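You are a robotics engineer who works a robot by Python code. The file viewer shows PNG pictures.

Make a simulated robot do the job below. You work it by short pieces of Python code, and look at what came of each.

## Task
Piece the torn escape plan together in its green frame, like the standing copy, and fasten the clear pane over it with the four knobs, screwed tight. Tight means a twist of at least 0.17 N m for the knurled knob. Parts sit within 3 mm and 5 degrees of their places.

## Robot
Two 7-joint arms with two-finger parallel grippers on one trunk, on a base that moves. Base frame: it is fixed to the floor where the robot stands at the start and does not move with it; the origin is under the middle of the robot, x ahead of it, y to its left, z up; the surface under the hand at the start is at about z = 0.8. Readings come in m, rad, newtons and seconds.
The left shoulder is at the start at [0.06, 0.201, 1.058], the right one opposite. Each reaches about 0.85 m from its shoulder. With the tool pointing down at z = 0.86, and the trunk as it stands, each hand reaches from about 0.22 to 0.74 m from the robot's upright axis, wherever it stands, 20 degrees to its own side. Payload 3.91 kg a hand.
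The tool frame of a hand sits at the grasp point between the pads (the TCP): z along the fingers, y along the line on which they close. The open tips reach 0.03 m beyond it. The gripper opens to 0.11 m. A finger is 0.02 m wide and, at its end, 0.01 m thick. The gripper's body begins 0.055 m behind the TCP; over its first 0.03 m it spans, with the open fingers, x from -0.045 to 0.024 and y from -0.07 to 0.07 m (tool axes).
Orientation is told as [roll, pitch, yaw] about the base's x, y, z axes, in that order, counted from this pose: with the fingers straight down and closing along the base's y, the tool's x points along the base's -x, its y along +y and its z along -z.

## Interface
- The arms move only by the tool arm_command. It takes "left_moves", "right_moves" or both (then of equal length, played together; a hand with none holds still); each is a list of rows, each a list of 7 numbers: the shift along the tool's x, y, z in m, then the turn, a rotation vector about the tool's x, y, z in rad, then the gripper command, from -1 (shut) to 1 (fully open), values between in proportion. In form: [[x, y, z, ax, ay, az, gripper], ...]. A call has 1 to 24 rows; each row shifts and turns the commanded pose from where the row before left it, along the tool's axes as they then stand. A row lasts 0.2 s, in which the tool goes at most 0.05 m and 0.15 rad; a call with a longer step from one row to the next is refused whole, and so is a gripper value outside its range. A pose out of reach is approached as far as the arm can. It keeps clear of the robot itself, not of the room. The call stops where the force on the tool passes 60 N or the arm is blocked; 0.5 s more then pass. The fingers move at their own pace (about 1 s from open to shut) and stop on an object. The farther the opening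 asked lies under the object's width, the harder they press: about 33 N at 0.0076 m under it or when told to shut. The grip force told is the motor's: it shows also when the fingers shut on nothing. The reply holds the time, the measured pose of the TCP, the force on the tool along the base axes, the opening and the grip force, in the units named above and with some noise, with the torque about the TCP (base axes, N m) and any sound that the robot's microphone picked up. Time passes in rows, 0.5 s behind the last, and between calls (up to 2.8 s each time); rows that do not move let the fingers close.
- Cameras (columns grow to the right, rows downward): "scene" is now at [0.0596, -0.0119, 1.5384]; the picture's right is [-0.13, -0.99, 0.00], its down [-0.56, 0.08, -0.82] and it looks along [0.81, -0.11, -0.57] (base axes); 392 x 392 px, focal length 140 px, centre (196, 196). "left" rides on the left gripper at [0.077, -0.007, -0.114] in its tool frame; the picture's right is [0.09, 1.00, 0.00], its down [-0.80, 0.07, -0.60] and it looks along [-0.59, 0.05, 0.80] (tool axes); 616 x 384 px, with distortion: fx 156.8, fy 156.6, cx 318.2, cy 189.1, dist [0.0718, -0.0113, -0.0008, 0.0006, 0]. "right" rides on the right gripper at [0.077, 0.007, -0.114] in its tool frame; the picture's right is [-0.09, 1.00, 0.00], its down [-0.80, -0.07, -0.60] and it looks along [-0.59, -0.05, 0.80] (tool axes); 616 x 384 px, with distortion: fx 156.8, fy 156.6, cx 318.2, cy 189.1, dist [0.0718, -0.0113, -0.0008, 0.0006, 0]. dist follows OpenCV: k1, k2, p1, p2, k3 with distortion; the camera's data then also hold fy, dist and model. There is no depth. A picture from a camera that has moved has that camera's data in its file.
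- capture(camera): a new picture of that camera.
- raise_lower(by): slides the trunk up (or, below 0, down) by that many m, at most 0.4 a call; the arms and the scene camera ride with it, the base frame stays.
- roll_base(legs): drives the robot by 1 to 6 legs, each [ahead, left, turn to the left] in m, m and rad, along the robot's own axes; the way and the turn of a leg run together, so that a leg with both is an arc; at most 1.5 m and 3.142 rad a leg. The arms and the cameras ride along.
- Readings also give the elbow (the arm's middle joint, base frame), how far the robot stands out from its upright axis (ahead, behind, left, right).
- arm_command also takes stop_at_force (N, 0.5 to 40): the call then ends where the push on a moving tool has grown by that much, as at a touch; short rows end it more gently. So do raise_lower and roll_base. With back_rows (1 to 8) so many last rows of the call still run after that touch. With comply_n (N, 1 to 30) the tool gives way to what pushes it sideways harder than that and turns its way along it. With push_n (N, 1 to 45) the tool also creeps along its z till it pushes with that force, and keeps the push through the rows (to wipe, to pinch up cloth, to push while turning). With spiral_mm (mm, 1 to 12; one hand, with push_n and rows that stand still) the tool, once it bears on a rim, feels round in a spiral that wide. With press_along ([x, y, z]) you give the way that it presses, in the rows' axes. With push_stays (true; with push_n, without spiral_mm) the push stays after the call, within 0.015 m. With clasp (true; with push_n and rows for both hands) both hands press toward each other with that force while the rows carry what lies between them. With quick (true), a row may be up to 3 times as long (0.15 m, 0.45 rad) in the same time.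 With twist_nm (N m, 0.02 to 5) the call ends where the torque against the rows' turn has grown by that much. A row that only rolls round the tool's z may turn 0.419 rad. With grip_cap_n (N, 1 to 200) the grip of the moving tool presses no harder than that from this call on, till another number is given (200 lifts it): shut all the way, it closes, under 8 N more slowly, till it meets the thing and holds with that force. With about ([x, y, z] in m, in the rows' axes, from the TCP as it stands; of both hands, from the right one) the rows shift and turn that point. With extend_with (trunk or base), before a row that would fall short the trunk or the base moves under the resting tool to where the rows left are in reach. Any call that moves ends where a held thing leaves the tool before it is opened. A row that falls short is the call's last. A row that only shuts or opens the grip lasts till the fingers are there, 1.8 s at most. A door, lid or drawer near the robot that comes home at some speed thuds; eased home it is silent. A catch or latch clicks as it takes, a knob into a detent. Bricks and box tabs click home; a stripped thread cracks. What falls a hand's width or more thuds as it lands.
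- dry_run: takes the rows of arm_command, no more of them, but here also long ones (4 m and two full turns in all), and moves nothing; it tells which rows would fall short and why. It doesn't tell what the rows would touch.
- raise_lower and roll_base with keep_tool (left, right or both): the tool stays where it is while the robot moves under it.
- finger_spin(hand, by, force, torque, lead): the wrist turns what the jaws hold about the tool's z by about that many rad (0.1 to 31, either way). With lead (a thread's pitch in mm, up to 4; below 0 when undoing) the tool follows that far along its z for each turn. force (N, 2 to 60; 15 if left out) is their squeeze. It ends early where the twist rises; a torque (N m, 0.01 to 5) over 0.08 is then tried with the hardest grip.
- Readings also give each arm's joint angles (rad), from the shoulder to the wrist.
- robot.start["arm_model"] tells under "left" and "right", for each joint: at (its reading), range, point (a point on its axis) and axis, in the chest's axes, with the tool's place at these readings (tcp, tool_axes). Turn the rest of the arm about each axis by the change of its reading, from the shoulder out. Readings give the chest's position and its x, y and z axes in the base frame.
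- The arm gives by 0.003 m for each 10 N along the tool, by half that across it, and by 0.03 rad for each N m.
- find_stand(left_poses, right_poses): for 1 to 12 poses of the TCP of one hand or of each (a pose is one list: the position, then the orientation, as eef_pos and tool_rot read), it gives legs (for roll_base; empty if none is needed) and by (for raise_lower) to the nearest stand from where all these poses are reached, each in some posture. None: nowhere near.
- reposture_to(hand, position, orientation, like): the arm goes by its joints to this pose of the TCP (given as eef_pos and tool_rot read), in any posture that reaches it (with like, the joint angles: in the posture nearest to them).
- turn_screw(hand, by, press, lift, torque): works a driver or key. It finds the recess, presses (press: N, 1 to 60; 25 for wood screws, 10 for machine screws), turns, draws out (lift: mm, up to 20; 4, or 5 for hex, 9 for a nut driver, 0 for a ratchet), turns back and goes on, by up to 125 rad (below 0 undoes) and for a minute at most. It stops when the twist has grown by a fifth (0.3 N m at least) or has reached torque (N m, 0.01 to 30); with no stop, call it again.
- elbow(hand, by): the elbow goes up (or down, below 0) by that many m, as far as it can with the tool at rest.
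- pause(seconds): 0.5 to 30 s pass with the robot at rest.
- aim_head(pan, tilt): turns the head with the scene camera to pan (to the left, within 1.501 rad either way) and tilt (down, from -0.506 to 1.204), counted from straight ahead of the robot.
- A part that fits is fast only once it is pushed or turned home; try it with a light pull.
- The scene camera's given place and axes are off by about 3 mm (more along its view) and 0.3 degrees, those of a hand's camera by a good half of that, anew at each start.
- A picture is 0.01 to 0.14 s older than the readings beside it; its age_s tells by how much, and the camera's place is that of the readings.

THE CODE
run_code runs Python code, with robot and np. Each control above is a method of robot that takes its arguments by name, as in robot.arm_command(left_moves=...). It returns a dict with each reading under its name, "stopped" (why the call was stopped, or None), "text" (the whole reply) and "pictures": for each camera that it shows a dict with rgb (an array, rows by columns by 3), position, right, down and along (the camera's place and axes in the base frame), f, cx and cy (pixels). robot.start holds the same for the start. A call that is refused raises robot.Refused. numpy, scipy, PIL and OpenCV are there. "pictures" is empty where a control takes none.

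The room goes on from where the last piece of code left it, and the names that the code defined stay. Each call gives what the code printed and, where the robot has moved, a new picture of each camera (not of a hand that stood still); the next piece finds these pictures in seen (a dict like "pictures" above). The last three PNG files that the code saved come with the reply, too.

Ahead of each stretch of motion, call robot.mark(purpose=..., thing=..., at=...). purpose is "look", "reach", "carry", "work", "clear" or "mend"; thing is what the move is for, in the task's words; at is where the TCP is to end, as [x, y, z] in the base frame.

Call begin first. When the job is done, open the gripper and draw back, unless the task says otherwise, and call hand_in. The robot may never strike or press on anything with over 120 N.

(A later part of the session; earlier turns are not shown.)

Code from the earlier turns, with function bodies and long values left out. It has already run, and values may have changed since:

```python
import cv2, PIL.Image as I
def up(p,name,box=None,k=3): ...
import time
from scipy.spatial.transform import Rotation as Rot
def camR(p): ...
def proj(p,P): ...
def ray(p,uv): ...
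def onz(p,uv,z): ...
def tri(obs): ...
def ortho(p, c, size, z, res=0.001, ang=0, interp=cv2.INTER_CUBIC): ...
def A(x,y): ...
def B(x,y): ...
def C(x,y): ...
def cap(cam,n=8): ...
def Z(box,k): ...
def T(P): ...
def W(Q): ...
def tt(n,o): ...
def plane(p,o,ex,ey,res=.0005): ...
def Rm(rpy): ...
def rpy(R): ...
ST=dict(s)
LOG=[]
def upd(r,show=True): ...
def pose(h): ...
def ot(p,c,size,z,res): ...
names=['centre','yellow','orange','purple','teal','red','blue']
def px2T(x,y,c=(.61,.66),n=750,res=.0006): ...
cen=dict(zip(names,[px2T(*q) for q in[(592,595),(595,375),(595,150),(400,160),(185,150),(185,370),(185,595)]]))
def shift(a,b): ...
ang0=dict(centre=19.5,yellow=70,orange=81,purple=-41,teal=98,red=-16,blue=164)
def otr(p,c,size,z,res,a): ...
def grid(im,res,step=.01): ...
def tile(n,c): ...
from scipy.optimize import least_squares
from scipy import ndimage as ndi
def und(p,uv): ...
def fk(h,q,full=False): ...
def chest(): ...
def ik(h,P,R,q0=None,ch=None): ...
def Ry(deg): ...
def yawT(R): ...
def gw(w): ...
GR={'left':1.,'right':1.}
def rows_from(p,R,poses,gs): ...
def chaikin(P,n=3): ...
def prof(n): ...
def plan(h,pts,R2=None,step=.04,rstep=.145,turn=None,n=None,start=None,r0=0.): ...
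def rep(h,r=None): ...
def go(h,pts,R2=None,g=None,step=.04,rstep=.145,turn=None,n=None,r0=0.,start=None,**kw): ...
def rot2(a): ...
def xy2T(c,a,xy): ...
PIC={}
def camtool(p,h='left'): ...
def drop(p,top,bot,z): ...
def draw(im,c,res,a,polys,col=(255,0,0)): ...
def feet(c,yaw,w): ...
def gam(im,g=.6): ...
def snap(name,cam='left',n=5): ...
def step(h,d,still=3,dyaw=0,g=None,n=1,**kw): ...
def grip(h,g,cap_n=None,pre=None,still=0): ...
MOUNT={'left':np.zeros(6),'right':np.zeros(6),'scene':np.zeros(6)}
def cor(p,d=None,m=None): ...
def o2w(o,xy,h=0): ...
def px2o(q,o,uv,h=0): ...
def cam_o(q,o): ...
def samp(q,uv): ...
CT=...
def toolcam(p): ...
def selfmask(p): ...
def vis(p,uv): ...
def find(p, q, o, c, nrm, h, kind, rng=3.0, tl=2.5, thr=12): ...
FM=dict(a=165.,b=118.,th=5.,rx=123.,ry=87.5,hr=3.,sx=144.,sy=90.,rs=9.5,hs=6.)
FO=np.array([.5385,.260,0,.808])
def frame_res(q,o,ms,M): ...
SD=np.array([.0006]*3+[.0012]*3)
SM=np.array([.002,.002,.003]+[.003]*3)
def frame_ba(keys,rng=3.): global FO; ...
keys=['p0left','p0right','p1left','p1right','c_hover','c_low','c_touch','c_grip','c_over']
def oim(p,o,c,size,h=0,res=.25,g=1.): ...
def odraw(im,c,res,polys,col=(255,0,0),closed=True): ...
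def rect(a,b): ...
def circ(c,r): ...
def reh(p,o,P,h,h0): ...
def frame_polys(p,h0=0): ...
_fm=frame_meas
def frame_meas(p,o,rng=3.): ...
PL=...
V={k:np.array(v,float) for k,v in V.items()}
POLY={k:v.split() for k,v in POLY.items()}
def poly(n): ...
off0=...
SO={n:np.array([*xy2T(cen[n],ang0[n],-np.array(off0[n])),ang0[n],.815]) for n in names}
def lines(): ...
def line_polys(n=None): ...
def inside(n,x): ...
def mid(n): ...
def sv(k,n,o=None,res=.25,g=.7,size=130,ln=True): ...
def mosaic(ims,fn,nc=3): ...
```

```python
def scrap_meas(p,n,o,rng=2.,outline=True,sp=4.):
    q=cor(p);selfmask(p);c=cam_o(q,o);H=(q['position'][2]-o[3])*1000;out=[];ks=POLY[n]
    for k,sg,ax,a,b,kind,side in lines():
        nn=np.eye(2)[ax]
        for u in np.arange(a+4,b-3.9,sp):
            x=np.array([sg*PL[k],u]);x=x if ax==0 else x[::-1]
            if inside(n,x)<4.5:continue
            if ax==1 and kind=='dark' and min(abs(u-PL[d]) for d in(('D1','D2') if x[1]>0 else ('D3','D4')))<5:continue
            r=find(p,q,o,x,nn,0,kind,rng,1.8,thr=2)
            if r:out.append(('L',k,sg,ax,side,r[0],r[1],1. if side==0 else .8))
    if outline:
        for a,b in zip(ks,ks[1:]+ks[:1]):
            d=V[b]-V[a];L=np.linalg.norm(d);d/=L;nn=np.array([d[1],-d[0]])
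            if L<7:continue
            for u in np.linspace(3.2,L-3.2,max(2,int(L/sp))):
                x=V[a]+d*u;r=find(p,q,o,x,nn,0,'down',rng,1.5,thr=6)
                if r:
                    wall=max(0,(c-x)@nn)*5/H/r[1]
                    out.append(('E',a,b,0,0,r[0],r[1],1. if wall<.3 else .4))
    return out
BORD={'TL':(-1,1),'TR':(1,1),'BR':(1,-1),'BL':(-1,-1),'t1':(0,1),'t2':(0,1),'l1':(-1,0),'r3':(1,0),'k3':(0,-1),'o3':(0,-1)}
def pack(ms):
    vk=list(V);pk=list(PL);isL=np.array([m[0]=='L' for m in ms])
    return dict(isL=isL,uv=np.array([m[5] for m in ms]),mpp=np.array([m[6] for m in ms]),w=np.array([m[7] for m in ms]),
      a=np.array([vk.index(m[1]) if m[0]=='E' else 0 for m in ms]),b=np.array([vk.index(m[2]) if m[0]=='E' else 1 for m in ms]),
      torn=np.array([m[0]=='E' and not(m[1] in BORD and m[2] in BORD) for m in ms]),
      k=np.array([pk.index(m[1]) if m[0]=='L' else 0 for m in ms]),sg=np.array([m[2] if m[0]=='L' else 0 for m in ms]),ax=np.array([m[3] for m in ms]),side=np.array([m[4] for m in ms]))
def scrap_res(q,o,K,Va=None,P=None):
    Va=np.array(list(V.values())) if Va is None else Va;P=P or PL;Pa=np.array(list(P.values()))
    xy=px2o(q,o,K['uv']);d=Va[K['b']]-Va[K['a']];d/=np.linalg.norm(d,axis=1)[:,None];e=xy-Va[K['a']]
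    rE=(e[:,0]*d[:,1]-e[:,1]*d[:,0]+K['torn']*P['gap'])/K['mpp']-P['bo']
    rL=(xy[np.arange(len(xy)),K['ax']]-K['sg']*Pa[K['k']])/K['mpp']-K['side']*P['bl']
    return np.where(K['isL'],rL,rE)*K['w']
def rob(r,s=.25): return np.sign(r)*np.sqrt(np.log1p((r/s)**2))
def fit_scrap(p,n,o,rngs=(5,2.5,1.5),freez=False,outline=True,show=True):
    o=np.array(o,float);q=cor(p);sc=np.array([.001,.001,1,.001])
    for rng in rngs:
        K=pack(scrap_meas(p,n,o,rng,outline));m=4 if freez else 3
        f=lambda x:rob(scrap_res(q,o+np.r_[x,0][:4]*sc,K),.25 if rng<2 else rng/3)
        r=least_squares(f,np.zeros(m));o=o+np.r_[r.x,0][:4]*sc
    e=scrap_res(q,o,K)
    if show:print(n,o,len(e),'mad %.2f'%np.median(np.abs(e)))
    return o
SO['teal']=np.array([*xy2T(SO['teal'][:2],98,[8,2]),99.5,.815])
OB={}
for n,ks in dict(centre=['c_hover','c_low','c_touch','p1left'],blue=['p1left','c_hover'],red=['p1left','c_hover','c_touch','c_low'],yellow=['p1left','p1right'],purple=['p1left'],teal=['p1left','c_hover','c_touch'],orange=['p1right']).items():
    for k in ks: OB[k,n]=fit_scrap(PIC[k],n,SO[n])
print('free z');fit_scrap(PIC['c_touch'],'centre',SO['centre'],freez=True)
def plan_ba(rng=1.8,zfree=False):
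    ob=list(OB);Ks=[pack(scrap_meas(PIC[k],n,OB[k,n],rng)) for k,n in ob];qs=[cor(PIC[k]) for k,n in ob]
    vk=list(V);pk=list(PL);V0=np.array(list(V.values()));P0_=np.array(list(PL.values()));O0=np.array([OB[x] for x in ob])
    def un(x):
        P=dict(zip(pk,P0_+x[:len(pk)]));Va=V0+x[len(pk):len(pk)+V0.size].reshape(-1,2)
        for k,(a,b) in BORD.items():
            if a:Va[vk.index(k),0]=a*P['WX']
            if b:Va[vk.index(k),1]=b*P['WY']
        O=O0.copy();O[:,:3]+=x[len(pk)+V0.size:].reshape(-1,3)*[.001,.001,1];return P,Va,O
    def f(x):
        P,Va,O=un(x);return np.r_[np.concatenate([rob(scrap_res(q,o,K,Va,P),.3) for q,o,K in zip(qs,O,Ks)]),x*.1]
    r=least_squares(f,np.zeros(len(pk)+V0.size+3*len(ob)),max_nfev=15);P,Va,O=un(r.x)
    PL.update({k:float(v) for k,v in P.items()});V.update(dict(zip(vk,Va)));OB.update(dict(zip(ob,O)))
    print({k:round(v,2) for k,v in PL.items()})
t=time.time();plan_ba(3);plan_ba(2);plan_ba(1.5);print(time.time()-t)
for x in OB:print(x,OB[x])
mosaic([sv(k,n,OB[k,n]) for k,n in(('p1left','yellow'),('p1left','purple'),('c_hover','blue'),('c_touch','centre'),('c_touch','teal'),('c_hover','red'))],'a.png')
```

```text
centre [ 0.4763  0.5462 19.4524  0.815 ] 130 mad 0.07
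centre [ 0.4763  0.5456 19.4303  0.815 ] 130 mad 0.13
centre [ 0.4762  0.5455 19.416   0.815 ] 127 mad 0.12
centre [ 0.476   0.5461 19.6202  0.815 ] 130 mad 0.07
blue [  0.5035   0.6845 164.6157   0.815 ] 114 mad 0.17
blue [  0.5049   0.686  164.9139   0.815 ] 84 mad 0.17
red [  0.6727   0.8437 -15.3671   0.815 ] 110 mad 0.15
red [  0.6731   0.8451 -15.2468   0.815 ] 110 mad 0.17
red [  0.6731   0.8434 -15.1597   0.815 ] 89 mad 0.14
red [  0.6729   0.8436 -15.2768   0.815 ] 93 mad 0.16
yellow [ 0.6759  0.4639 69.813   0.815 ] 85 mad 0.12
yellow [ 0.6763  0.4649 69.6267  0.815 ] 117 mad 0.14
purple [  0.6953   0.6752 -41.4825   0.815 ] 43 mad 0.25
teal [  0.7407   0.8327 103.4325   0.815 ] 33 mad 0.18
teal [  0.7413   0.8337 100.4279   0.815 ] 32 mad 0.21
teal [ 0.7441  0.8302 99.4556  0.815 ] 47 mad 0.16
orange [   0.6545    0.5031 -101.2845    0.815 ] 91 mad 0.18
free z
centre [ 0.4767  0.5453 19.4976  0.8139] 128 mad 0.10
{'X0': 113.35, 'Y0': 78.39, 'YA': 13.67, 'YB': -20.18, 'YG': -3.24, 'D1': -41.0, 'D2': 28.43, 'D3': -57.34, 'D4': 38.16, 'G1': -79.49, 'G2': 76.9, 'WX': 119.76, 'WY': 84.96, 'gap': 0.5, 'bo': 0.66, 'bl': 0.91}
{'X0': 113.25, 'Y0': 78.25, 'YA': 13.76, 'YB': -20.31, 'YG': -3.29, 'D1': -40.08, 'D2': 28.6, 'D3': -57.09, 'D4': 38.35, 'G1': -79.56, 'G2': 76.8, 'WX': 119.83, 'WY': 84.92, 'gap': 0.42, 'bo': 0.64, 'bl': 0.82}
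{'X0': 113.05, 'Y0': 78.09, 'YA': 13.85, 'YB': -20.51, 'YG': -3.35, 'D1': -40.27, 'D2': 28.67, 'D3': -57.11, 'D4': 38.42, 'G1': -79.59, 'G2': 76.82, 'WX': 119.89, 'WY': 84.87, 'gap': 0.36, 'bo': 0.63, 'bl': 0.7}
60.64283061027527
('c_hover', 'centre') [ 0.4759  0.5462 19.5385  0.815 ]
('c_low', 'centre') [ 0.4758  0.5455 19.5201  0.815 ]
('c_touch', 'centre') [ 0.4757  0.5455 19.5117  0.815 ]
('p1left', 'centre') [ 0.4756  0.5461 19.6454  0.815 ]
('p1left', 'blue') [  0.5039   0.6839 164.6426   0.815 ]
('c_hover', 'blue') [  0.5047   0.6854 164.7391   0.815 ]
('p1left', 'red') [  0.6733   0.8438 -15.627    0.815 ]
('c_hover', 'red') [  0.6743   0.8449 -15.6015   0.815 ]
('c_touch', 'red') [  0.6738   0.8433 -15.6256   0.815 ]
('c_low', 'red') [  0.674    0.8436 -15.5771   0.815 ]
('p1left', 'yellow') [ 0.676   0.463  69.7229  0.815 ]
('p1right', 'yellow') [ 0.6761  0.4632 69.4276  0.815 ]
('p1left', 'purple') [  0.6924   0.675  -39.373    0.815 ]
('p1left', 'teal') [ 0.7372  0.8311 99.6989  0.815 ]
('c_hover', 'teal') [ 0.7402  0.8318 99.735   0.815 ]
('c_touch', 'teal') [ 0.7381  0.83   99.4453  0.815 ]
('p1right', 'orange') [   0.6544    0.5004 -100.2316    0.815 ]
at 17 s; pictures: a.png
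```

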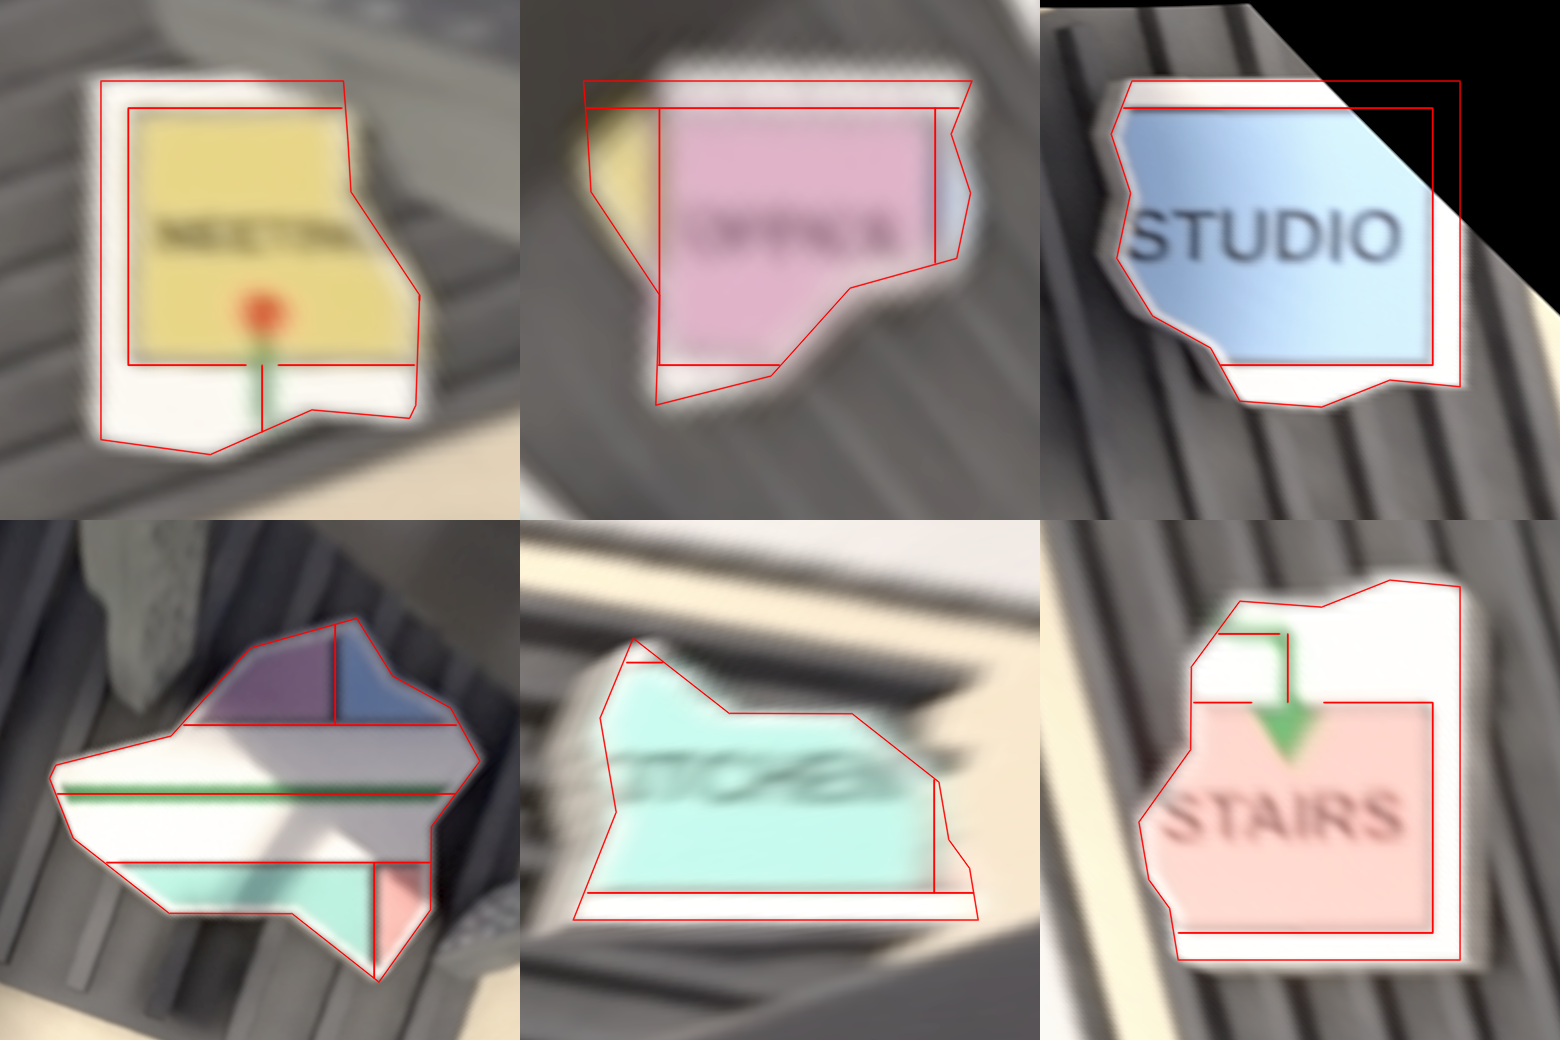

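```python
for n,k in dict(blue='p1left',red='p1left',yellow='p1left',purple='p1left',teal='c_touch',orange='p1right',centre='c_touch').items(): SO[n]=OB[k,n].copy()
ZS=.8147
def refine_view(p,show=True):
    p['d']=np.zeros(6)
    for rng in(3,1.5):
        ms=frame_meas(p,FO,rng)
        f=lambda x:np.r_[rob(frame_res(cor(p,x*SD),FO,ms,FM))*.8,x]
        r=least_squares(f,p['d']/SD);p['d']=r.x*SD
    if show:print('view',len(ms),np.bincount(ms[:,0].astype(int)),'mad %.2f'%np.median(np.abs(frame_res(cor(p),FO,ms,FM))),(p['d']*1000).round(1))
def cg(n):
    m=cv2.moments(poly(n).astype(np.float32));return np.array([m['m10'],m['m01']])/m['m00']
def T2f(t): t=np.asarray(t);return np.stack([-(t[...,1]-FO[1]),t[...,0]-FO[0]],-1)@rot2(FO[2])*1000
def err(n,o): return T2f(xy2T(o[:2],o[2],cg(n)))-cg(n),(o[2]-FO[2]+180)%360-180
def tcp_of(p):
    q=cor(p,m=np.zeros(6));t,Rt=CT[p['cam']];R=camR(q).T@Rt;U,_,Vt=np.linalg.svd(R);R=U@Vt;return q['position']-R@t,R
HELD={}
def hold(n,p,o):
    q=cor(p);c=o2w(o,cg(n));HELD[n]=(camR(q)@(c-q['position']),camR(q)@(o2w(o,cg(n)+[1000,0])-c))
def held_pose(n,p,fit=True):
    q=cor(p);c=T(q['position']+HELD[n][0]@camR(q));d=T(HELD[n][1]@camR(q));a=np.rad2deg(np.arctan2(d[0],-d[1]))
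    o=np.array([*xy2T(c[:2],a,-cg(n)),a,c[2]])
    if fit:
        o2=fit_scrap(p,n,o,(2.5,1.5),show=False);print('slip',(err(n,o2)[0]-err(n,o)[0]).round(2),round(o2[2]-o[2],2));o=o2
    return o
def correction(n,p,off=(0,0)):
    refine_view(p);o=held_pose(n,p);e,da=err(n,o);tc=T(tcp_of(p)[0])
    loc=np.array([-(tc[1]-o[1]),tc[0]-o[0]])@rot2(o[2])*1000
    d=xy2T(FO[:2],FO[2],loc+np.array(off))-tc[:2];hz=o[3]-.005-FO[3]
    print(n,'off by',e.round(2),'mm %.2f deg'%da,'height %.1f'%(hz*1000),'move',(d*1000).round(2));return d,-da,hz,o
o=fit_scrap(PIC['c_grip'],'centre',[*SO['centre'][:3],ZS]);hold('centre',PIC['c_grip'],o)
d,da,hz,o=correction('centre',PIC['c_over'])
r=step('left',[*d,-(hz-.003)],still=0,dyaw=da,n=3)
d,da,hz,o=correction('centre',snap('c_near'))
```

```text
centre [ 0.477   0.5458 19.265   0.8147] 113 mad 0.10
view 113 [50  0 29 34] mad 0.08 [ 0.5 -0.4  0.4 -1.   0.5 -0.6]
slip [ 0.   -0.03] 0.19
centre off by [0.49 4.18] mm 0.96 deg height 22.5 move [-4.31  0.55]
left t 17.8 T [0.5303 0.2361 0.8421] yaw -40.03 z-axis [-0.0049 -0.0011] w 0.076 gf 9.9 F [0.2 0.8 0.4] M [ 0.    0.01 -0.01] q [-0.649, 1.255, 0.236, 1.26, -0.581, 0.979, 0.459] chest z 1.0574 stop None
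   left joints allow a turn about the tool's z of [3.665, -3.316]
view 109 [47  0 28 34] mad 0.09 [-0.3 -1.3 -0.3 -0.5 -0.1 -0.1]
slip [ 0.   -0.01] 0.14
centre off by [ 0.29 -0.59] mm -0.07 deg height 2.2 move [0.6  0.28]
at 18 s; pictures: scene, left
```

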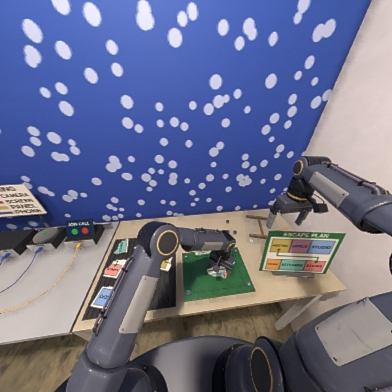

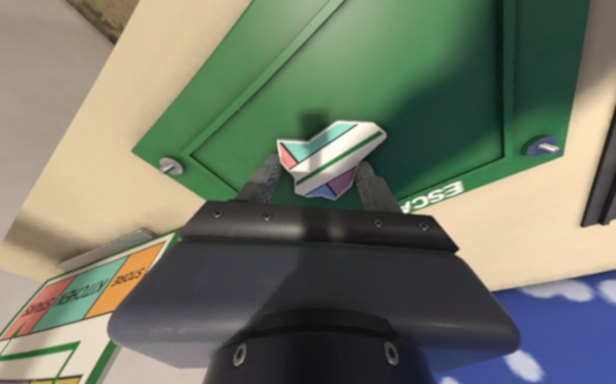

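```python
r=step('left',[*d,-(hz+.0003)],still=2)
d,da,hz,o=correction('centre',snap('c_down'))
```

```text
left t 18.5 T [0.5312 0.2355 0.8419] yaw -40.03 z-axis [-0.0033 -0.0024] w 0.076 gf 9.9 F [-0.1  0.5  0.7] M [0.02 0.02 0.01] q [-0.648, 1.257, 0.234, 1.262, -0.583, 0.974, 0.461] chest z 1.0574 stop None
   left_mean force [0.23, 0.14, 0.16]
   right_mean force [0.43, 0.65, 0.36]
   left joints allow a turn about the tool's z of [3.665, -3.316]
view 109 [47  0 28 34] mad 0.08 [-1.8  0.5 -0.5 -1.6 -0.1 -1.5]
slip [ 0.01 -0.01] 0.17
centre off by [-0.17 -0.43] mm -0.04 deg height 0.5 move [ 0.43 -0.18]
at 19 s; pictures: scene
```

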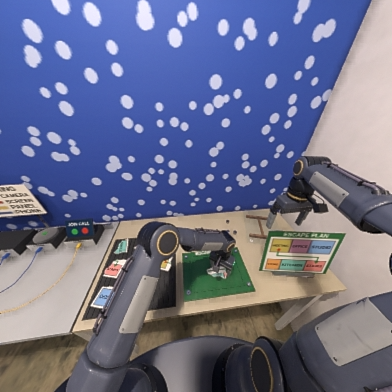

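```python
r=step('left',[*d,-.0011],still=2)
d,da,hz,o=correction('centre',snap('c_down2'))
if np.abs(d).max()<.0006:
    robot.mark(purpose='clear',thing='middle scrap of the torn escape plan',at=(pose('left')[0]+[0,0,.05]).tolist())
    r=grip('left',gw(.088))
    p=snap('c_rel');refine_view(p);ZF=FO[3]+.005
    o=fit_scrap(p,'centre',[*FO[:3],ZF]);print(err('centre',o))
```

```text
left t 19.2 T [0.5316 0.2347 0.8404] yaw -40.14 z-axis [-0.0023  0.0019] w 0.076 gf 10.2 F [0.5 0.2 2.5] M [ 0.1  -0.05  0.02] q [-0.651, 1.262, 0.232, 1.255, -0.583, 0.977, 0.461] chest z 1.0574 stop None
   left_mean force [-0.1, 0.97, 1.73]
   right_mean force [0.24, 0.23, 0.26]
   left joints allow a turn about the tool's z of [3.665, -3.316]
view 109 [47  0 28 34] mad 0.09 [-1.  -0.7 -1.4 -0.8 -0.  -1.1]
slip [-0.05  0.  ] 0.06
centre off by [0.41 0.2 ] mm -0.10 deg height 0.2 move [-0.19  0.4 ]
left t 20.0 T [0.5308 0.2347 0.8402] yaw -40.14 z-axis [-0.0023 -0.0059] w 0.0878 gf 0.1 F [0.  0.2 1.3] M [ 0.02 -0.08 -0.02] q [-0.649, 1.262, 0.234, 1.258, -0.583, 0.972, 0.461] chest z 1.0573 stop None
   left_mean force [0.57, 0.43, 1.81]
   right_mean force [-0.06, -0.17, -0.13]
   left joints allow a turn about the tool's z of [3.665, -3.316]
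view 107 [47  0 26 34] mad 0.12 [ 0.7 -1.8 -0.8 -1.   1.6 -0.7]
centre [ 0.5378  0.26   -0.5397  0.8143] 119 mad 0.07
(array([0.8151, 0.1678]), np.float64(-0.17400349481206945))
at 20 s; pictures: scene, left
```

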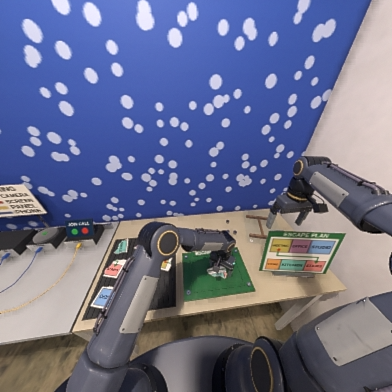

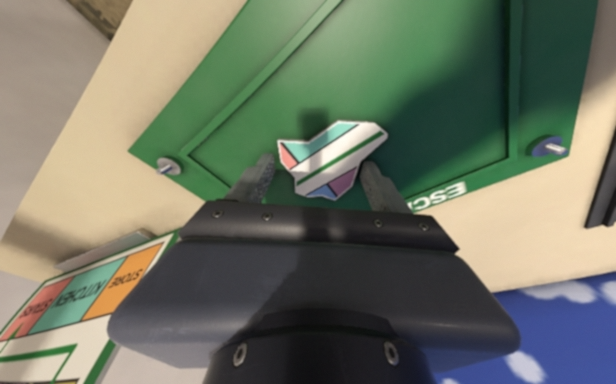

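```python
def dense(n,ds=.5):
    P=poly(n);out=[];nr=[]
    for a,b in zip(P,np.roll(P,-1,0)):
        L=np.linalg.norm(b-a);k=max(2,int(L/ds));out.append(a+(b-a)*np.arange(k)[:,None]/k);d=(b-a)/L;nr.append(np.tile([d[1],-d[0]],(k,1)))
    return np.vstack(out),np.vstack(nr)
def gripinfo(n,phi,t,hw=9.5):
    P,N=dense(n);Q=(P-cg(n))@rot2(phi);Nq=N@rot2(phi);m=np.abs(Q[:,1]-t)<=hw;res=[]
    for sg in(1,-1):
        x=sg*Q[m,0];e=x.max();c=x>e-.25;ts=Q[m,1][c];an=np.rad2deg(np.arctan2(Nq[m,1][c],sg*Nq[m,0][c]))
        res.append((sg*e,ts.min(),ts.max(),an.min(),an.max()))
    return np.array(res)
def gripc(n,phi,t):
    r=gripinfo(n,phi,t);return cg(n)+rot2(phi)@[r[:,0].mean(),t],r[0,0]-r[1,0]
def feetl(c,phi,w): return [c+np.array([[sg*w/2,-10],[sg*w/2,10],[sg*(w/2+10),10],[sg*(w/2+10),-10]])@rot2(phi).T for sg in(1,-1)]
im=np.full((1000,1400,3),255,np.uint8)
odraw(im,[0,0],.25,[poly(n) for n in names],(0,0,0));odraw(im,[0,0],.25,[cg(n)[None] for n in names])
odraw(im,[0,0],.25,[rect(121.4,86.3),rect(127.4,92.3)]+[circ([a*143,b*88],9) for a in(1,-1) for b in(1,-1)],(0,150,0))
I.fromarray(grid(im,.00025)).save('a.png')
print({k:v.round(1).tolist() for k,v in V.items()});print({n:cg(n).round(1) for n in names})
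```

```text
{'TL': [-119.9, 84.9], 'TR': [119.9, 84.9], 'BR': [119.9, -84.9], 'BL': [-119.9, -84.9], 't1': [-59.2, 84.9], 'y1': [-58.1, 70.0], 'y2': [-57.4, 57.2], 'y3': [-40.2, 31.3], 'c4': [-41.2, 3.8], 'c5': [-42.7, 0.5], 'y4': [-67.2, 2.6], 'y5': [-92.5, -8.5], 'l1': [-119.9, -4.8], 'c1': [34.1, 40.5], 'c2': [7.4, 33.1], 'c3': [-12.3, 11.1], 'c6': [-36.8, -14.4], 'c7': [-12.8, -33.2], 'c8': [17.9, -33.3], 'c9': [39.6, -50.4], 'c10': [52.5, -32.3], 'c11': [52.7, -11.6], 'c12': [64.8, 4.8], 'c13': [57.5, 18.1], 'c14': [43.0, 26.1], 't2': [37.9, 84.9], 'b1': [32.7, 71.6], 'b2': [37.5, 56.9], 'r1': [85.3, 3.3], 'r2': [102.3, 10.1], 'r3': [119.9, 8.4], 'k1': [42.1, -64.8], 'k2': [47.3, -72.0], 'k3': [49.4, -84.9], 'o1': [-45.1, -34.4], 'o2': [-41.1, -57.9], 'o3': [-51.8, -84.9]}
{'centre': array([16.3, -4. ]), 'yellow': array([-84.8,  38.4]), 'orange': array([-80.5, -42.8]), 'purple': array([-12.4,  53.7]), 'teal': array([ -4.3, -58.7]), 'red': array([ 84.7, -41.1]), 'blue': array([79.7, 47.9])}
at 20 s; pictures: a.png
```

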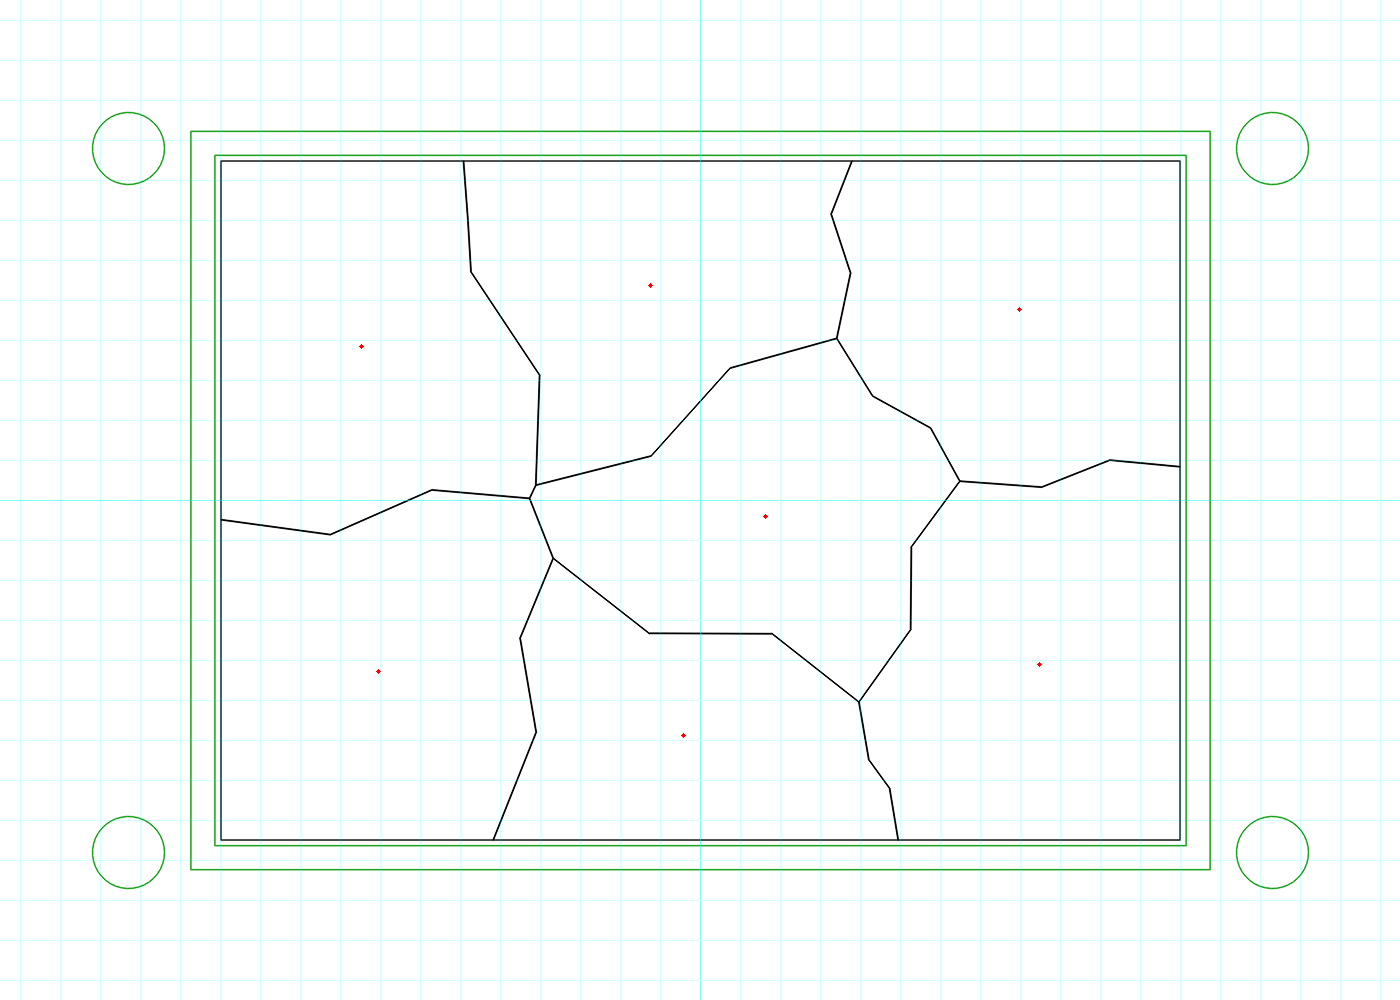

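```python
TIPD=float(np.mean([tcp_of(PIC[k])[0][2] for k in('c_down2','c_rel')])-FO[3]);print('tip depth',TIPD)
LASTP={'left':PIC['c_rel']}
def snap(name,cam='left',n=4):
    p=cap(cam,n);p['st']=dict(LOG[-1]);p['cam']=cam;PIC[name]=p;LASTP[cam]=p;return p
def pose_raw(h): return np.array(ST[h+'_eef_pos'],float),Rm(ST[h+'_tool_rot'])
def pose(h):
    p=LASTP.get(h)
    if p is not None and p['st']['clock']==ST['clock']:
        a,R=tcp_of(p)
        return (a if 'd' in p else .6*a+.4*pose_raw(h)[0]),R
    return pose_raw(h)
LAB=dict(yellow='MEETING',orange='STORE',red='STAIRS',blue='STUDIO',purple='OFFICE',teal='KITCHEN')
def lab(n): return LAB[n]+' scrap of the torn escape plan'
G=dict(yellow=(-90,-6.),orange=(0,-12.),red=(0,-7.),blue=(-90,1.),purple=(0,5.),teal=(-90,4.))
ZG=ZS-.003+TIPD
def pickpose(n):
    c,w=gripc(n,*G[n]);o=SO[n];return xy2T(o[:2],o[2],c),o[2]+G[n][0],w/1000
def approach(n):
    c,yw,w=pickpose(n);p,R=pose('left');t=T(p);print('pick',c,yw,w)
    robot.mark(purpose='reach',thing=lab(n),at=W([*c,ZG]).tolist())
    p,R,out=plan('left',[W([*t[:2],.90]),W([*c,.90]),W([*c,.862])],Ry(yw),.04,turn=yw-yawT(R),r0=.08)
    g=gw(min(.11,w+.015));gs=[GR['left']]*2+[g]*(len(out)-2);GR['left']=g
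    r=upd(robot.arm_command(left_moves=rows_from(p,R,out,gs)),False);rep('left',r)
    p=snap(n+'_hover');o=fit_scrap(p,n,[*SO[n][:3],ZS]);SO[n]=o;OB[n+'_hover',n]=o.copy();fit_scrap(p,n,o,(1.5,),freez=True)
    show_grip(n+'_hover',n,o)
def show_grip(k,n,o,fn='a.png'):
    im=sv(k,n,o,res=.15,size=140);c,w=gripc(n,*G[n]);odraw(im,np.round(mid(n)/10)*10,.15,feetl(c,G[n][0],w),(0,255,255));I.fromarray(im).save(fn)
for n in G:print(n,gripc(n,*G[n]),gripinfo(n,*G[n]).round(1).tolist())
approach('yellow')
```

```text
tip depth 0.03127443352497239
yellow (array([-90.8199,  38.1678]), np.float64(93.40756934343989)) [[46.9, -9.2, -7.3, -7.8, 23.8], [-46.5, -15.0, 3.0, 0.0, 0.0]]
orange (array([-80.4836, -54.848 ]), np.float64(78.80315988408157)) [[39.4, -15.5, -14.1, -21.7, 9.7], [-39.4, -21.0, -3.0, 0.0, 0.0]]
red (array([ 79.7463, -48.051 ]), np.float64(80.27776591629276)) [[35.2, -16.2, 2.3, 0.0, 0.0], [-45.1, -10.3, -9.3, -9.7, -9.7]]
blue (array([80.6906, 44.1085]), np.float64(81.5261814003836)) [[44.5, 2.6, 6.1, -4.1, 21.6], [-37.0, -8.3, 10.2, 0.0, 0.0]]
purple (array([-10.2532,  58.6786]), np.float64(95.53582898617243)) [[49.9, 2.2, 3.7, -12.0, 18.2], [-45.6, 10.2, 14.3, -3.4, -3.4]]
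teal (array([ -0.2989, -59.0438]), np.float64(51.65550805145307)) [[26.2, -5.4, 13.1, -0.0, -0.0], [-25.5, -5.0, 13.1, 0.2, 0.2]]
pick [0.604  0.5303] -20.27708494115602 0.09340756934343988
left t 22.6 T [0.6053 0.5306 0.8624] yaw -20.55 z-axis [-0.0036 -0.004 ] w 0.108 gf 0.1 F [ 0.1  0.2 -1.1] M [-0.02  0.   -0.03] q [-0.131, 0.84, 0.099, 1.649, -0.579, 0.819, 0.274] chest z 1.0567 stop None
   left joints allow a turn about the tool's z of [3.665, -3.84]
yellow [ 0.6775  0.4631 69.5473  0.8147] 116 mad 0.14
yellow [ 0.677   0.4631 69.4919  0.8156] 116 mad 0.11
at 23 s; pictures: scene, left, a.png
```

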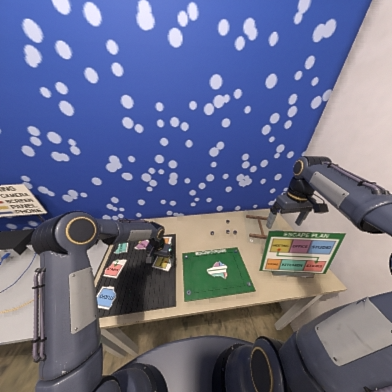

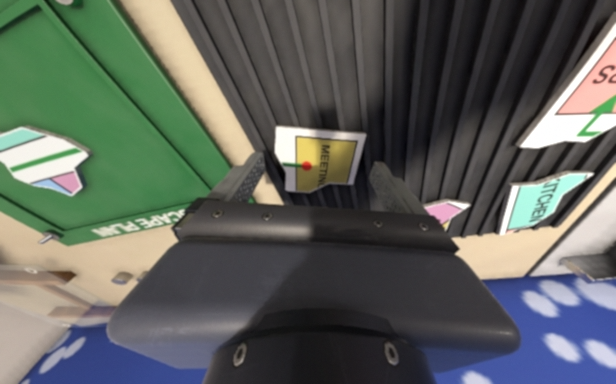

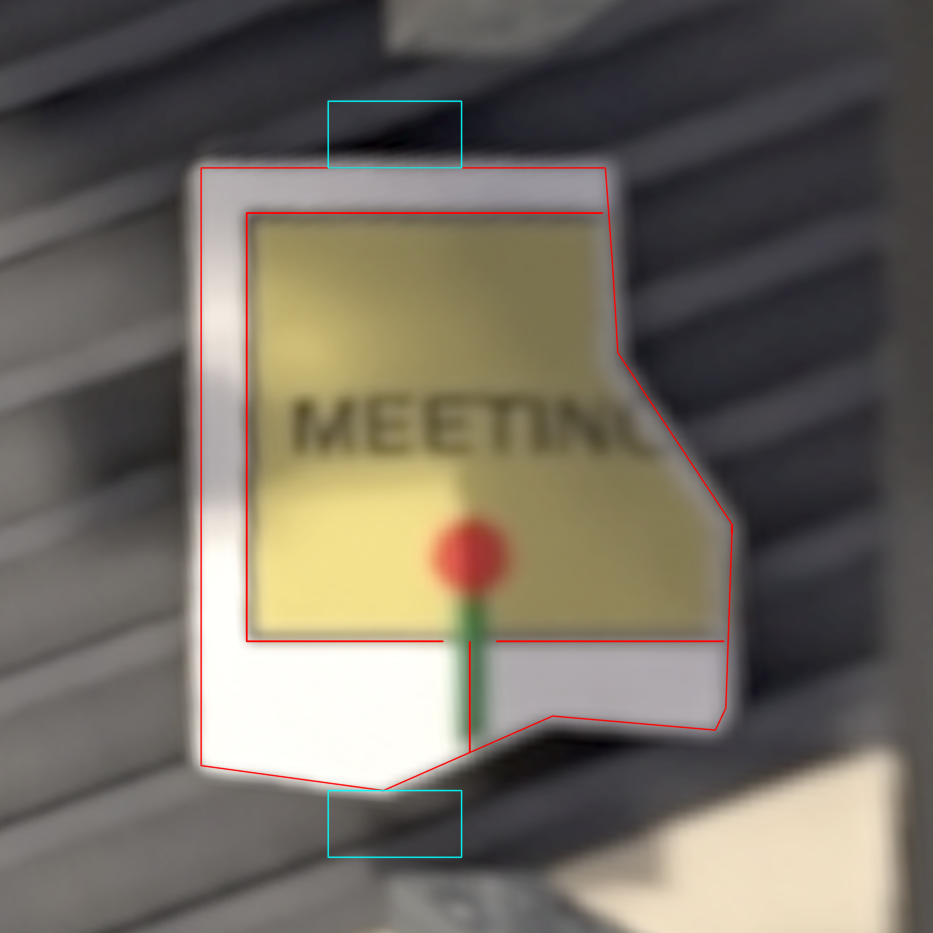

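```python
def descend(n):
    c,yw,w=pickpose(n)
    r=go('left',[W([*c,ZG])],Ry(yw),n=3)
    p=snap(n+'_low')
    try: refine_view(p)
    except Exception as e: print('no frame');p['d']=np.zeros(6)
    o=fit_scrap(p,n,SO[n],(2.5,1.5),freez=True);OB[n+'_low',n]=fit_scrap(p,n,[*o[:3],ZS],(2,1.5),show=False)
    tz=tcp_of(p)[0][2]-TIPD
    print('overlap by pose %.1f, by scale %.1f, by reading %.1f'%((ZS-tz)*1000,(o[3]-tz)*1000,(ZS-ST['left_eef_pos'][2]+TIPD)*1000))
def take(n):
    r=grip('left',-1,12)
    p=snap(n+'_grip');up(p,'a.png',(200,80,420,220),6)
    o=fit_scrap(p,n,SO[n],(3,1.5),freez=True);print('overlap by scale %.1f'%((o[3]-tcp_of(p)[0][2]+TIPD)*1000))
    return o
descend('yellow')
p=PIC['yellow_hover'];refine_view(p);o=fit_scrap(p,'centre',[*FO[:3],ZF]);print(err('centre',o))
```

```text
left t 23.9 T [0.6054 0.5306 0.8416] yaw -20.49 z-axis [0.004  0.0049] w 0.108 gf 0.2 F [-0.3 -0.5  0.3] M [-0.02  0.01  0.01] q [-0.14, 0.881, 0.073, 1.653, -0.604, 0.77, 0.298] chest z 1.0567 stop None
   left joints allow a turn about the tool's z of [3.665, -3.84]
view 60 [11 14 25 10] mad 0.09 [-1.7  1.3 -0.1  0.2  0.5 -1.2]
yellow [ 0.6763  0.4608 69.5287  0.8147] 106 mad 0.12
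overlap by pose 4.0, by scale 3.9, by reading 4.4
view 72 [15 15 31 11] mad 0.11 [-1.2 -0.3 -0.8  2.2  1.7  0.2]
centre [ 0.5379  0.2585 -0.4992  0.8143] 101 mad 0.06
(array([2.3782, 0.2452]), np.float64(-0.13349693199876356))
at 24 s; pictures: scene, left
```

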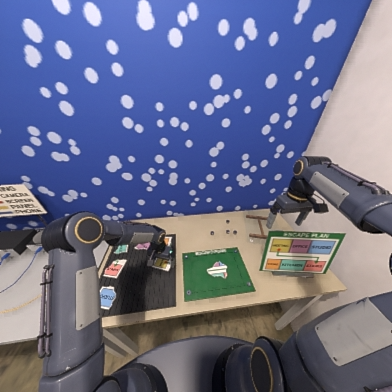

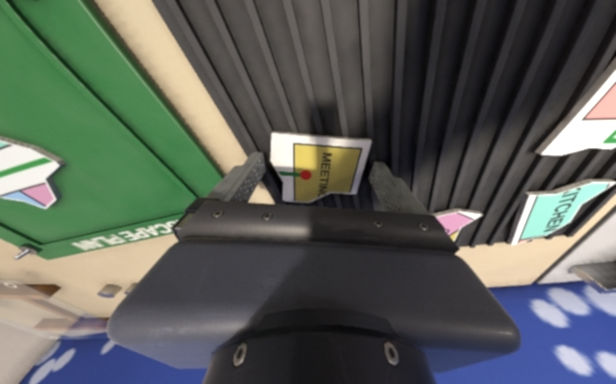

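```python
from scipy.sparse import lil_matrix
INST={('centre','mat'):['p1left','c_hover','c_low','c_touch'],('blue','mat'):['p1left','c_hover'],('red','mat'):['p1left','c_hover','c_touch','c_low','yellow_hover'],
 ('yellow','mat'):['p1left','p1right','yellow_hover','yellow_low'],('teal','mat'):['yellow_hover','yellow_low'],('orange','mat'):['p1right'],('centre','frame'):['c_rel','yellow_hover','yellow_low']}
IO={k:(np.array([*SO[k[0]][:3],.8155]) if k[1]=='mat' else np.array([*FO[:3],.8153])) for k in INST}
ZS,ZF=.8155,.8153
def grand(extra=(),rng=1.5,nfev=25):
    global FO,ZS,ZF
    vs=sorted({v for l in INST.values() for v in l}|set(extra));ins=list(INST)
    fms={k:frame_meas(PIC[k],FO,2.) for k in vs};Ks={}
    for i in ins:
        for v in INST[i]:
            o=fit_scrap(PIC[v],i[0],IO[i],(4,2),show=False);Ks[i,v]=pack(scrap_meas(PIC[v],i[0],o,rng))
    vk=list(V);pk=list(PL);fk_=list(FM);V0=np.array(list(V.values()));P0_=np.array(list(PL.values()));F0=np.array(list(FM.values()))
    sl={};n=0
    for k,m in [('fo',4),('fm',10),('left',6),('right',6),('z',2),('pl',len(pk)),('v',V0.size)]+[(i,3) for i in ins]+[(v,6) for v in vs]: sl[k]=slice(n,n+m);n+=m
    x0=np.zeros(n);pw=np.full(n,.1)
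    for k in('left','right'):x0[sl[k]]=MOUNT[k]/SM;pw[sl[k]]=1
    for v in vs:x0[sl[v]]=PIC[v].get('d',np.zeros(6))/SD;pw[sl[v]]=1
    def un(x):
        P=dict(zip(pk,P0_+x[sl['pl']]));Va=V0+x[sl['v']].reshape(-1,2)
        for k,(a,b) in BORD.items():
            if a:Va[vk.index(k),0]=a*P['WX']
            if b:Va[vk.index(k),1]=b*P['WY']
        z=np.array([ZS,ZF])+x[sl['z']]*.001
        O={i:np.r_[IO[i][:3]+x[sl[i]]*[.001,.001,.5],z[0 if i[1]=='mat' else 1]] for i in ins}
        return FO+x[sl['fo']]*[.001,.001,.5,.001],dict(zip(fk_,F0+x[sl['fm']])),P,Va,O,z
    blocks=[('f',v) for v in vs if len(fms[v])]+[('s',k) for k in Ks]
    def deps(b):
        v=b[1] if b[0]=='f' else b[1][1]
        return [v,PIC[v]['cam']]+(['fo','fm'] if b[0]=='f' else ['z','pl','v',b[1][0]])
    def ev(x,bl):
        fo,M,P,Va,O,z=un(x);out=[];qs={}
        for b in bl:
            v=deps(b)[0]
            if v not in qs:qs[v]=cor(PIC[v],x[sl[v]]*SD,x[sl[PIC[v]['cam']]]*SM)
            out.append(frame_res(qs[v],fo,fms[v],M) if b[0]=='f' else scrap_res(qs[v],O[b[1][0]],Ks[b[1]],Va,P))
        return out
    x=x0.copy()
    for it in range(4):
        r0=ev(x,blocks);st=np.r_[0,np.cumsum([len(r) for r in r0])];J=np.zeros((st[-1],n))
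        for k,s_ in sl.items():
            idx=[j for j,b in enumerate(blocks) if k in deps(b)]
            for c in range(s_.start,s_.stop):
                y=x.copy();y[c]+=1e-4
                for j,r in zip(idx,ev(y,[blocks[j] for j in idx])):J[st[j]:st[j+1],c]=(r-r0[j])/1e-4
        r=np.concatenate(r0);dx=np.zeros(n)
        for _ in range(12):
            e=r+J@dx;w=.64/.25**2/(1+(e/.25)**2)
            Hs=J.T@(J*w[:,None])+np.diag(pw**2);dx=-np.linalg.solve(Hs,J.T@(w*r)+pw**2*x)
        x+=dx
    fo,M,P,Va,O,z=un(x);FO=fo;FM.update(M);PL.update({k:float(v) for k,v in P.items()});V.update(dict(zip(vk,Va)));IO.update(O);ZS,ZF=z
    for k in('left','right'):MOUNT[k]=x[sl[k]]*SM
    for v in vs:PIC[v]['d']=x[sl[v]]*SD
    print('mad',np.median(np.abs(e)),'FO',FO,'z',z,{k:round(float(v),2) for k,v in FM.items()},{k:(v*1000).round(1) for k,v in MOUNT.items()},{k:round(v,2) for k,v in PL.items()})
    print({v:(PIC[v]['d']*1000).round(1).tolist() for v in vs})
    for i in ins:print(i,IO[i],err(i[0],IO[i]) if i[1]!='mat' else '')
t=time.time();SD=np.array([.0008]*3+[.0012]*3)
grand(keys+['c_near','c_down']);grand(keys+['c_near','c_down']);print(time.time()-t)
print('tip depth',[tcp_of(PIC[k])[0][2]-FO[3] for k in('c_rel',)],'rib',tcp_of(PIC['c_touch'])[0][2],'now',tcp_of(PIC['yellow_low'])[0][2])
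```

```text
mad 0.06881594275133719 FO [ 0.5376  0.2608 -0.2962  0.8094] z [0.8155 0.8151] {'a': 164.35, 'b': 117.4, 'th': 7.68, 'rx': 121.16, 'ry': 85.8, 'hr': 4.9, 'sx': 142.86, 'sy': 88.01, 'rs': 9.1, 'hs': 6.51} {'left': array([ 0.3,  0.7,  0.1, -0.7, -1.7,  0.1]), 'right': array([ 1.5, -0. ,  1. , -1.8,  1. , -0.3]), 'scene': array([0., 0., 0., 0., 0., 0.])} {'X0': 113.08, 'Y0': 77.86, 'YA': 13.99, 'YB': -20.62, 'YG': -3.34, 'D1': -40.27, 'D2': 29.19, 'D3': -57.49, 'D4': 38.87, 'G1': -79.64, 'G2': 77.15, 'WX': 120.15, 'WY': 84.61, 'gap': 0.42, 'bo': 0.64, 'bl': 0.6}
{'c_down': [-1.6, 0.9, 0.0, -1.1, -0.0, -1.3], 'c_grip': [-0.7, -0.1, -0.2, 0.8, 0.4, 0.1], 'c_hover': [0.1, -0.2, 1.3, 0.5, 0.5, 0.5], 'c_low': [-0.1, 0.6, -0.3, 0.6, -1.4, -0.0], 'c_near': [-0.1, -0.9, 0.3, -0.4, -0.2, 0.1], 'c_over': [0.8, -0.1, 0.9, -0.8, 0.4, -0.3], 'c_rel': [1.3, -1.3, -0.3, -0.6, 0.6, -0.6], 'c_touch': [0.7, 1.0, 0.4, 1.1, 0.0, -0.0], 'p0left': [0.6, -0.2, -0.9, -0.1, -1.1, 0.5], 'p0right': [-0.2, 0.3, 0.5, -0.8, -0.9, 0.9], 'p1left': [-0.1, 0.0, -0.2, -0.2, -0.1, 0.6], 'p1right': [0.4, -0.3, -0.5, 0.5, 1.0, -1.0], 'yellow_hover': [-0.8, -0.7, -0.1, 0.9, 0.1, 0.5], 'yellow_low': [0.0, 0.9, -1.0, -0.7, 0.5, -0.2]}
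('centre', 'mat') [ 0.4751  0.5462 19.6175  0.8155] 
('blue', 'mat') [  0.5036   0.6834 164.8644   0.8155] 
('red', 'mat') [  0.6726   0.844  -15.4501   0.8155] 
('yellow', 'mat') [ 0.6758  0.4626 69.6272  0.8155] 
('teal', 'mat') [ 0.7367  0.8304 99.6181  0.8155] 
('orange', 'mat') [   0.653     0.4999 -100.0552    0.8155] 
('centre', 'frame') [ 0.5376  0.2607 -0.5356  0.8151] (array([ 0.1186, -0.0221]), np.float64(-0.23941070419451194))
mad 0.06919081810565735 FO [ 0.5375  0.2608 -0.2942  0.8094] z [0.8156 0.8151] {'a': 164.35, 'b': 117.39, 'th': 7.66, 'rx': 121.16, 'ry': 85.8, 'hr': 4.91, 'sx': 142.85, 'sy': 88.0, 'rs': 9.1, 'hs': 6.53} {'left': array([ 0.2,  0.7,  0.1, -0.6, -1.6,  0. ]), 'right': array([ 1.5, -0. ,  0.9, -1.9,  1. , -0.4]), 'scene': array([0., 0., 0., 0., 0., 0.])} {'X0': 113.19, 'Y0': 77.85, 'YA': 13.99, 'YB': -20.61, 'YG': -3.33, 'D1': -40.27, 'D2': 29.29, 'D3': -57.57, 'D4': 38.96, 'G1': -79.75, 'G2': 77.27, 'WX': 120.26, 'WY': 84.61, 'gap': 0.42, 'bo': 0.64, 'bl': 0.6}
{'c_down': [-1.6, 0.9, 0.0, -1.2, -0.0, -1.3], 'c_grip': [-0.7, -0.1, -0.2, 0.8, 0.4, 0.2], 'c_hover': [0.1, -0.2, 1.3, 0.5, 0.5, 0.5], 'c_low': [-0.1, 0.6, -0.4, 0.6, -1.4, -0.0], 'c_near': [-0.1, -0.9, 0.3, -0.4, -0.2, 0.1], 'c_over': [0.8, -0.1, 0.9, -0.8, 0.3, -0.3], 'c_rel': [1.2, -1.3, -0.3, -0.6, 0.6, -0.6], 'c_touch': [0.7, 1.0, 0.4, 1.1, 0.0, -0.0], 'p0left': [0.6, -0.2, -0.9, -0.0, -1.0, 0.5], 'p0right': [-0.2, 0.3, 0.5, -0.8, -0.9, 0.9], 'p1left': [-0.1, 0.0, -0.2, -0.2, -0.1, 0.6], 'p1right': [0.4, -0.3, -0.5, 0.5, 1.0, -1.0], 'yellow_hover': [-0.8, -0.7, -0.1, 1.0, 0.1, 0.5], 'yellow_low': [0.0, 0.9, -1.0, -0.7, 0.5, -0.2]}
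('centre', 'mat') [ 0.475   0.5463 19.621   0.8156] 
('blue', 'mat') [  0.5035   0.6832 164.8657   0.8156] 
('red', 'mat') [  0.6726   0.8441 -15.457    0.8156] 
('yellow', 'mat') [ 0.6758  0.4626 69.6327  0.8156] 
('teal', 'mat') [ 0.7365  0.8303 99.614   0.8156] 
('orange', 'mat') [   0.6529    0.4999 -100.0573    0.8156] 
('centre', 'frame') [ 0.5376  0.2608 -0.5384  0.8151] (array([ 0.039 , -0.0169]), np.float64(-0.24415704124788817))
21.6936092376709
tip depth [np.float64(0.03060075168593035)] rib 0.8403603784951297 now 0.8425283022041073
at 24 s; pictures: none, as the robot has not moved
```

```python
TK=.0059;TIPD=.0304;ZF=FO[3]+TK;ZG=ZS-.0028+TIPD
for n in names:
    if (n,'mat') in IO:SO[n]=IO[n,'mat'].copy()
def correction(n,p,off=(0,0)):
    refine_view(p);o=held_pose(n,p);e,da=err(n,o);tc=T(tcp_of(p)[0])
    loc=np.array([-(tc[1]-o[1]),tc[0]-o[0]])@rot2(o[2])*1000
    d=xy2T(FO[:2],FO[2],loc+np.array(off))-tc[:2];hz=o[3]-TK-FO[3]
    print(n,'off by',e.round(2),'mm %.2f deg'%da,'height %.1f'%(hz*1000),'tips %.1f'%((tc[2]-TIPD-FO[3])*1000),'move',(d*1000).round(2));return d,-da,hz,o
def carry(n,o,off,h=.010):
    p=PIC[n+'_grip'];hold(n,p,o);pp,R=tcp_of(p);tc=T(pp)
    loc=np.array([-(tc[1]-o[1]),tc[0]-o[0]])@rot2(o[2])*1000
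    c=xy2T(FO[:2],FO[2],loc+np.array(off));z=tc[2]+ZF-o[3];turn=FO[2]-o[2]
    robot.mark(purpose='carry',thing=lab(n),at=W([*c,z+.003]).tolist())
    r=go('left',[W([*tc[:2],.895]),W([*c,.895]),W([*c,z+h])],Ry(yawT(R)+turn),step=.035,turn=turn,r0=.06)
    return correction(n,snap(n+'_over'),off)
o=take('yellow')
OFF=dict(yellow=(-.3,.3),orange=(-.3,-.3),red=(.3,-.3),blue=(.3,.3),purple=(0,.2),teal=(0,-.2))
if ST['left_grip_width']>.085:
    d,da,hz,o=carry('yellow',o,OFF['yellow'])
    up(PIC['yellow_over'],'b.png',(130,20,520,220),4)
```

```text
left t 25.8 T [0.6058 0.5304 0.842 ] yaw -20.55 z-axis [0.0018 0.0047] w 0.0923 gf 9.5 F [-0.3  0.3  2. ] M [-0.02  0.05 -0.04] q [-0.14, 0.881, 0.075, 1.649, -0.602, 0.773, 0.297] chest z 1.0567 stop None
   left_mean force [0.12, -0.06, 0.53]
   right_mean force [0.1, 0.05, -0.23]
   left joints allow a turn about the tool's z of [3.665, -3.84]
yellow [ 0.6755  0.4634 69.2644  0.815 ] 85 mad 0.10
overlap by scale 4.0
left t 28.5 T [0.5754 0.3498 0.8536] yaw -89.88 z-axis [-0.001 -0.005] w 0.0923 gf 9.6 F [-0.1  0.2  0.5] M [-0.02 -0.01 -0.02] q [-0.326, 1.108, 0.372, 1.461, -0.789, 0.972, -0.466] chest z 1.0568 stop None
   left joints allow a turn about the tool's z of [2.793, -4.538]
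view 89 [25 20 11 33] mad 0.11 [-1.  -0.4  0.6 -0.2 -0.3 -0.7]
slip [-0.02 -0.03] 0.12
yellow off by [ 1.35 -0.15] mm 0.26 deg height 10.8 tips 12.7 move [0.47 1.65]
at 28 s; pictures: scene, left, a.png, b.png
```

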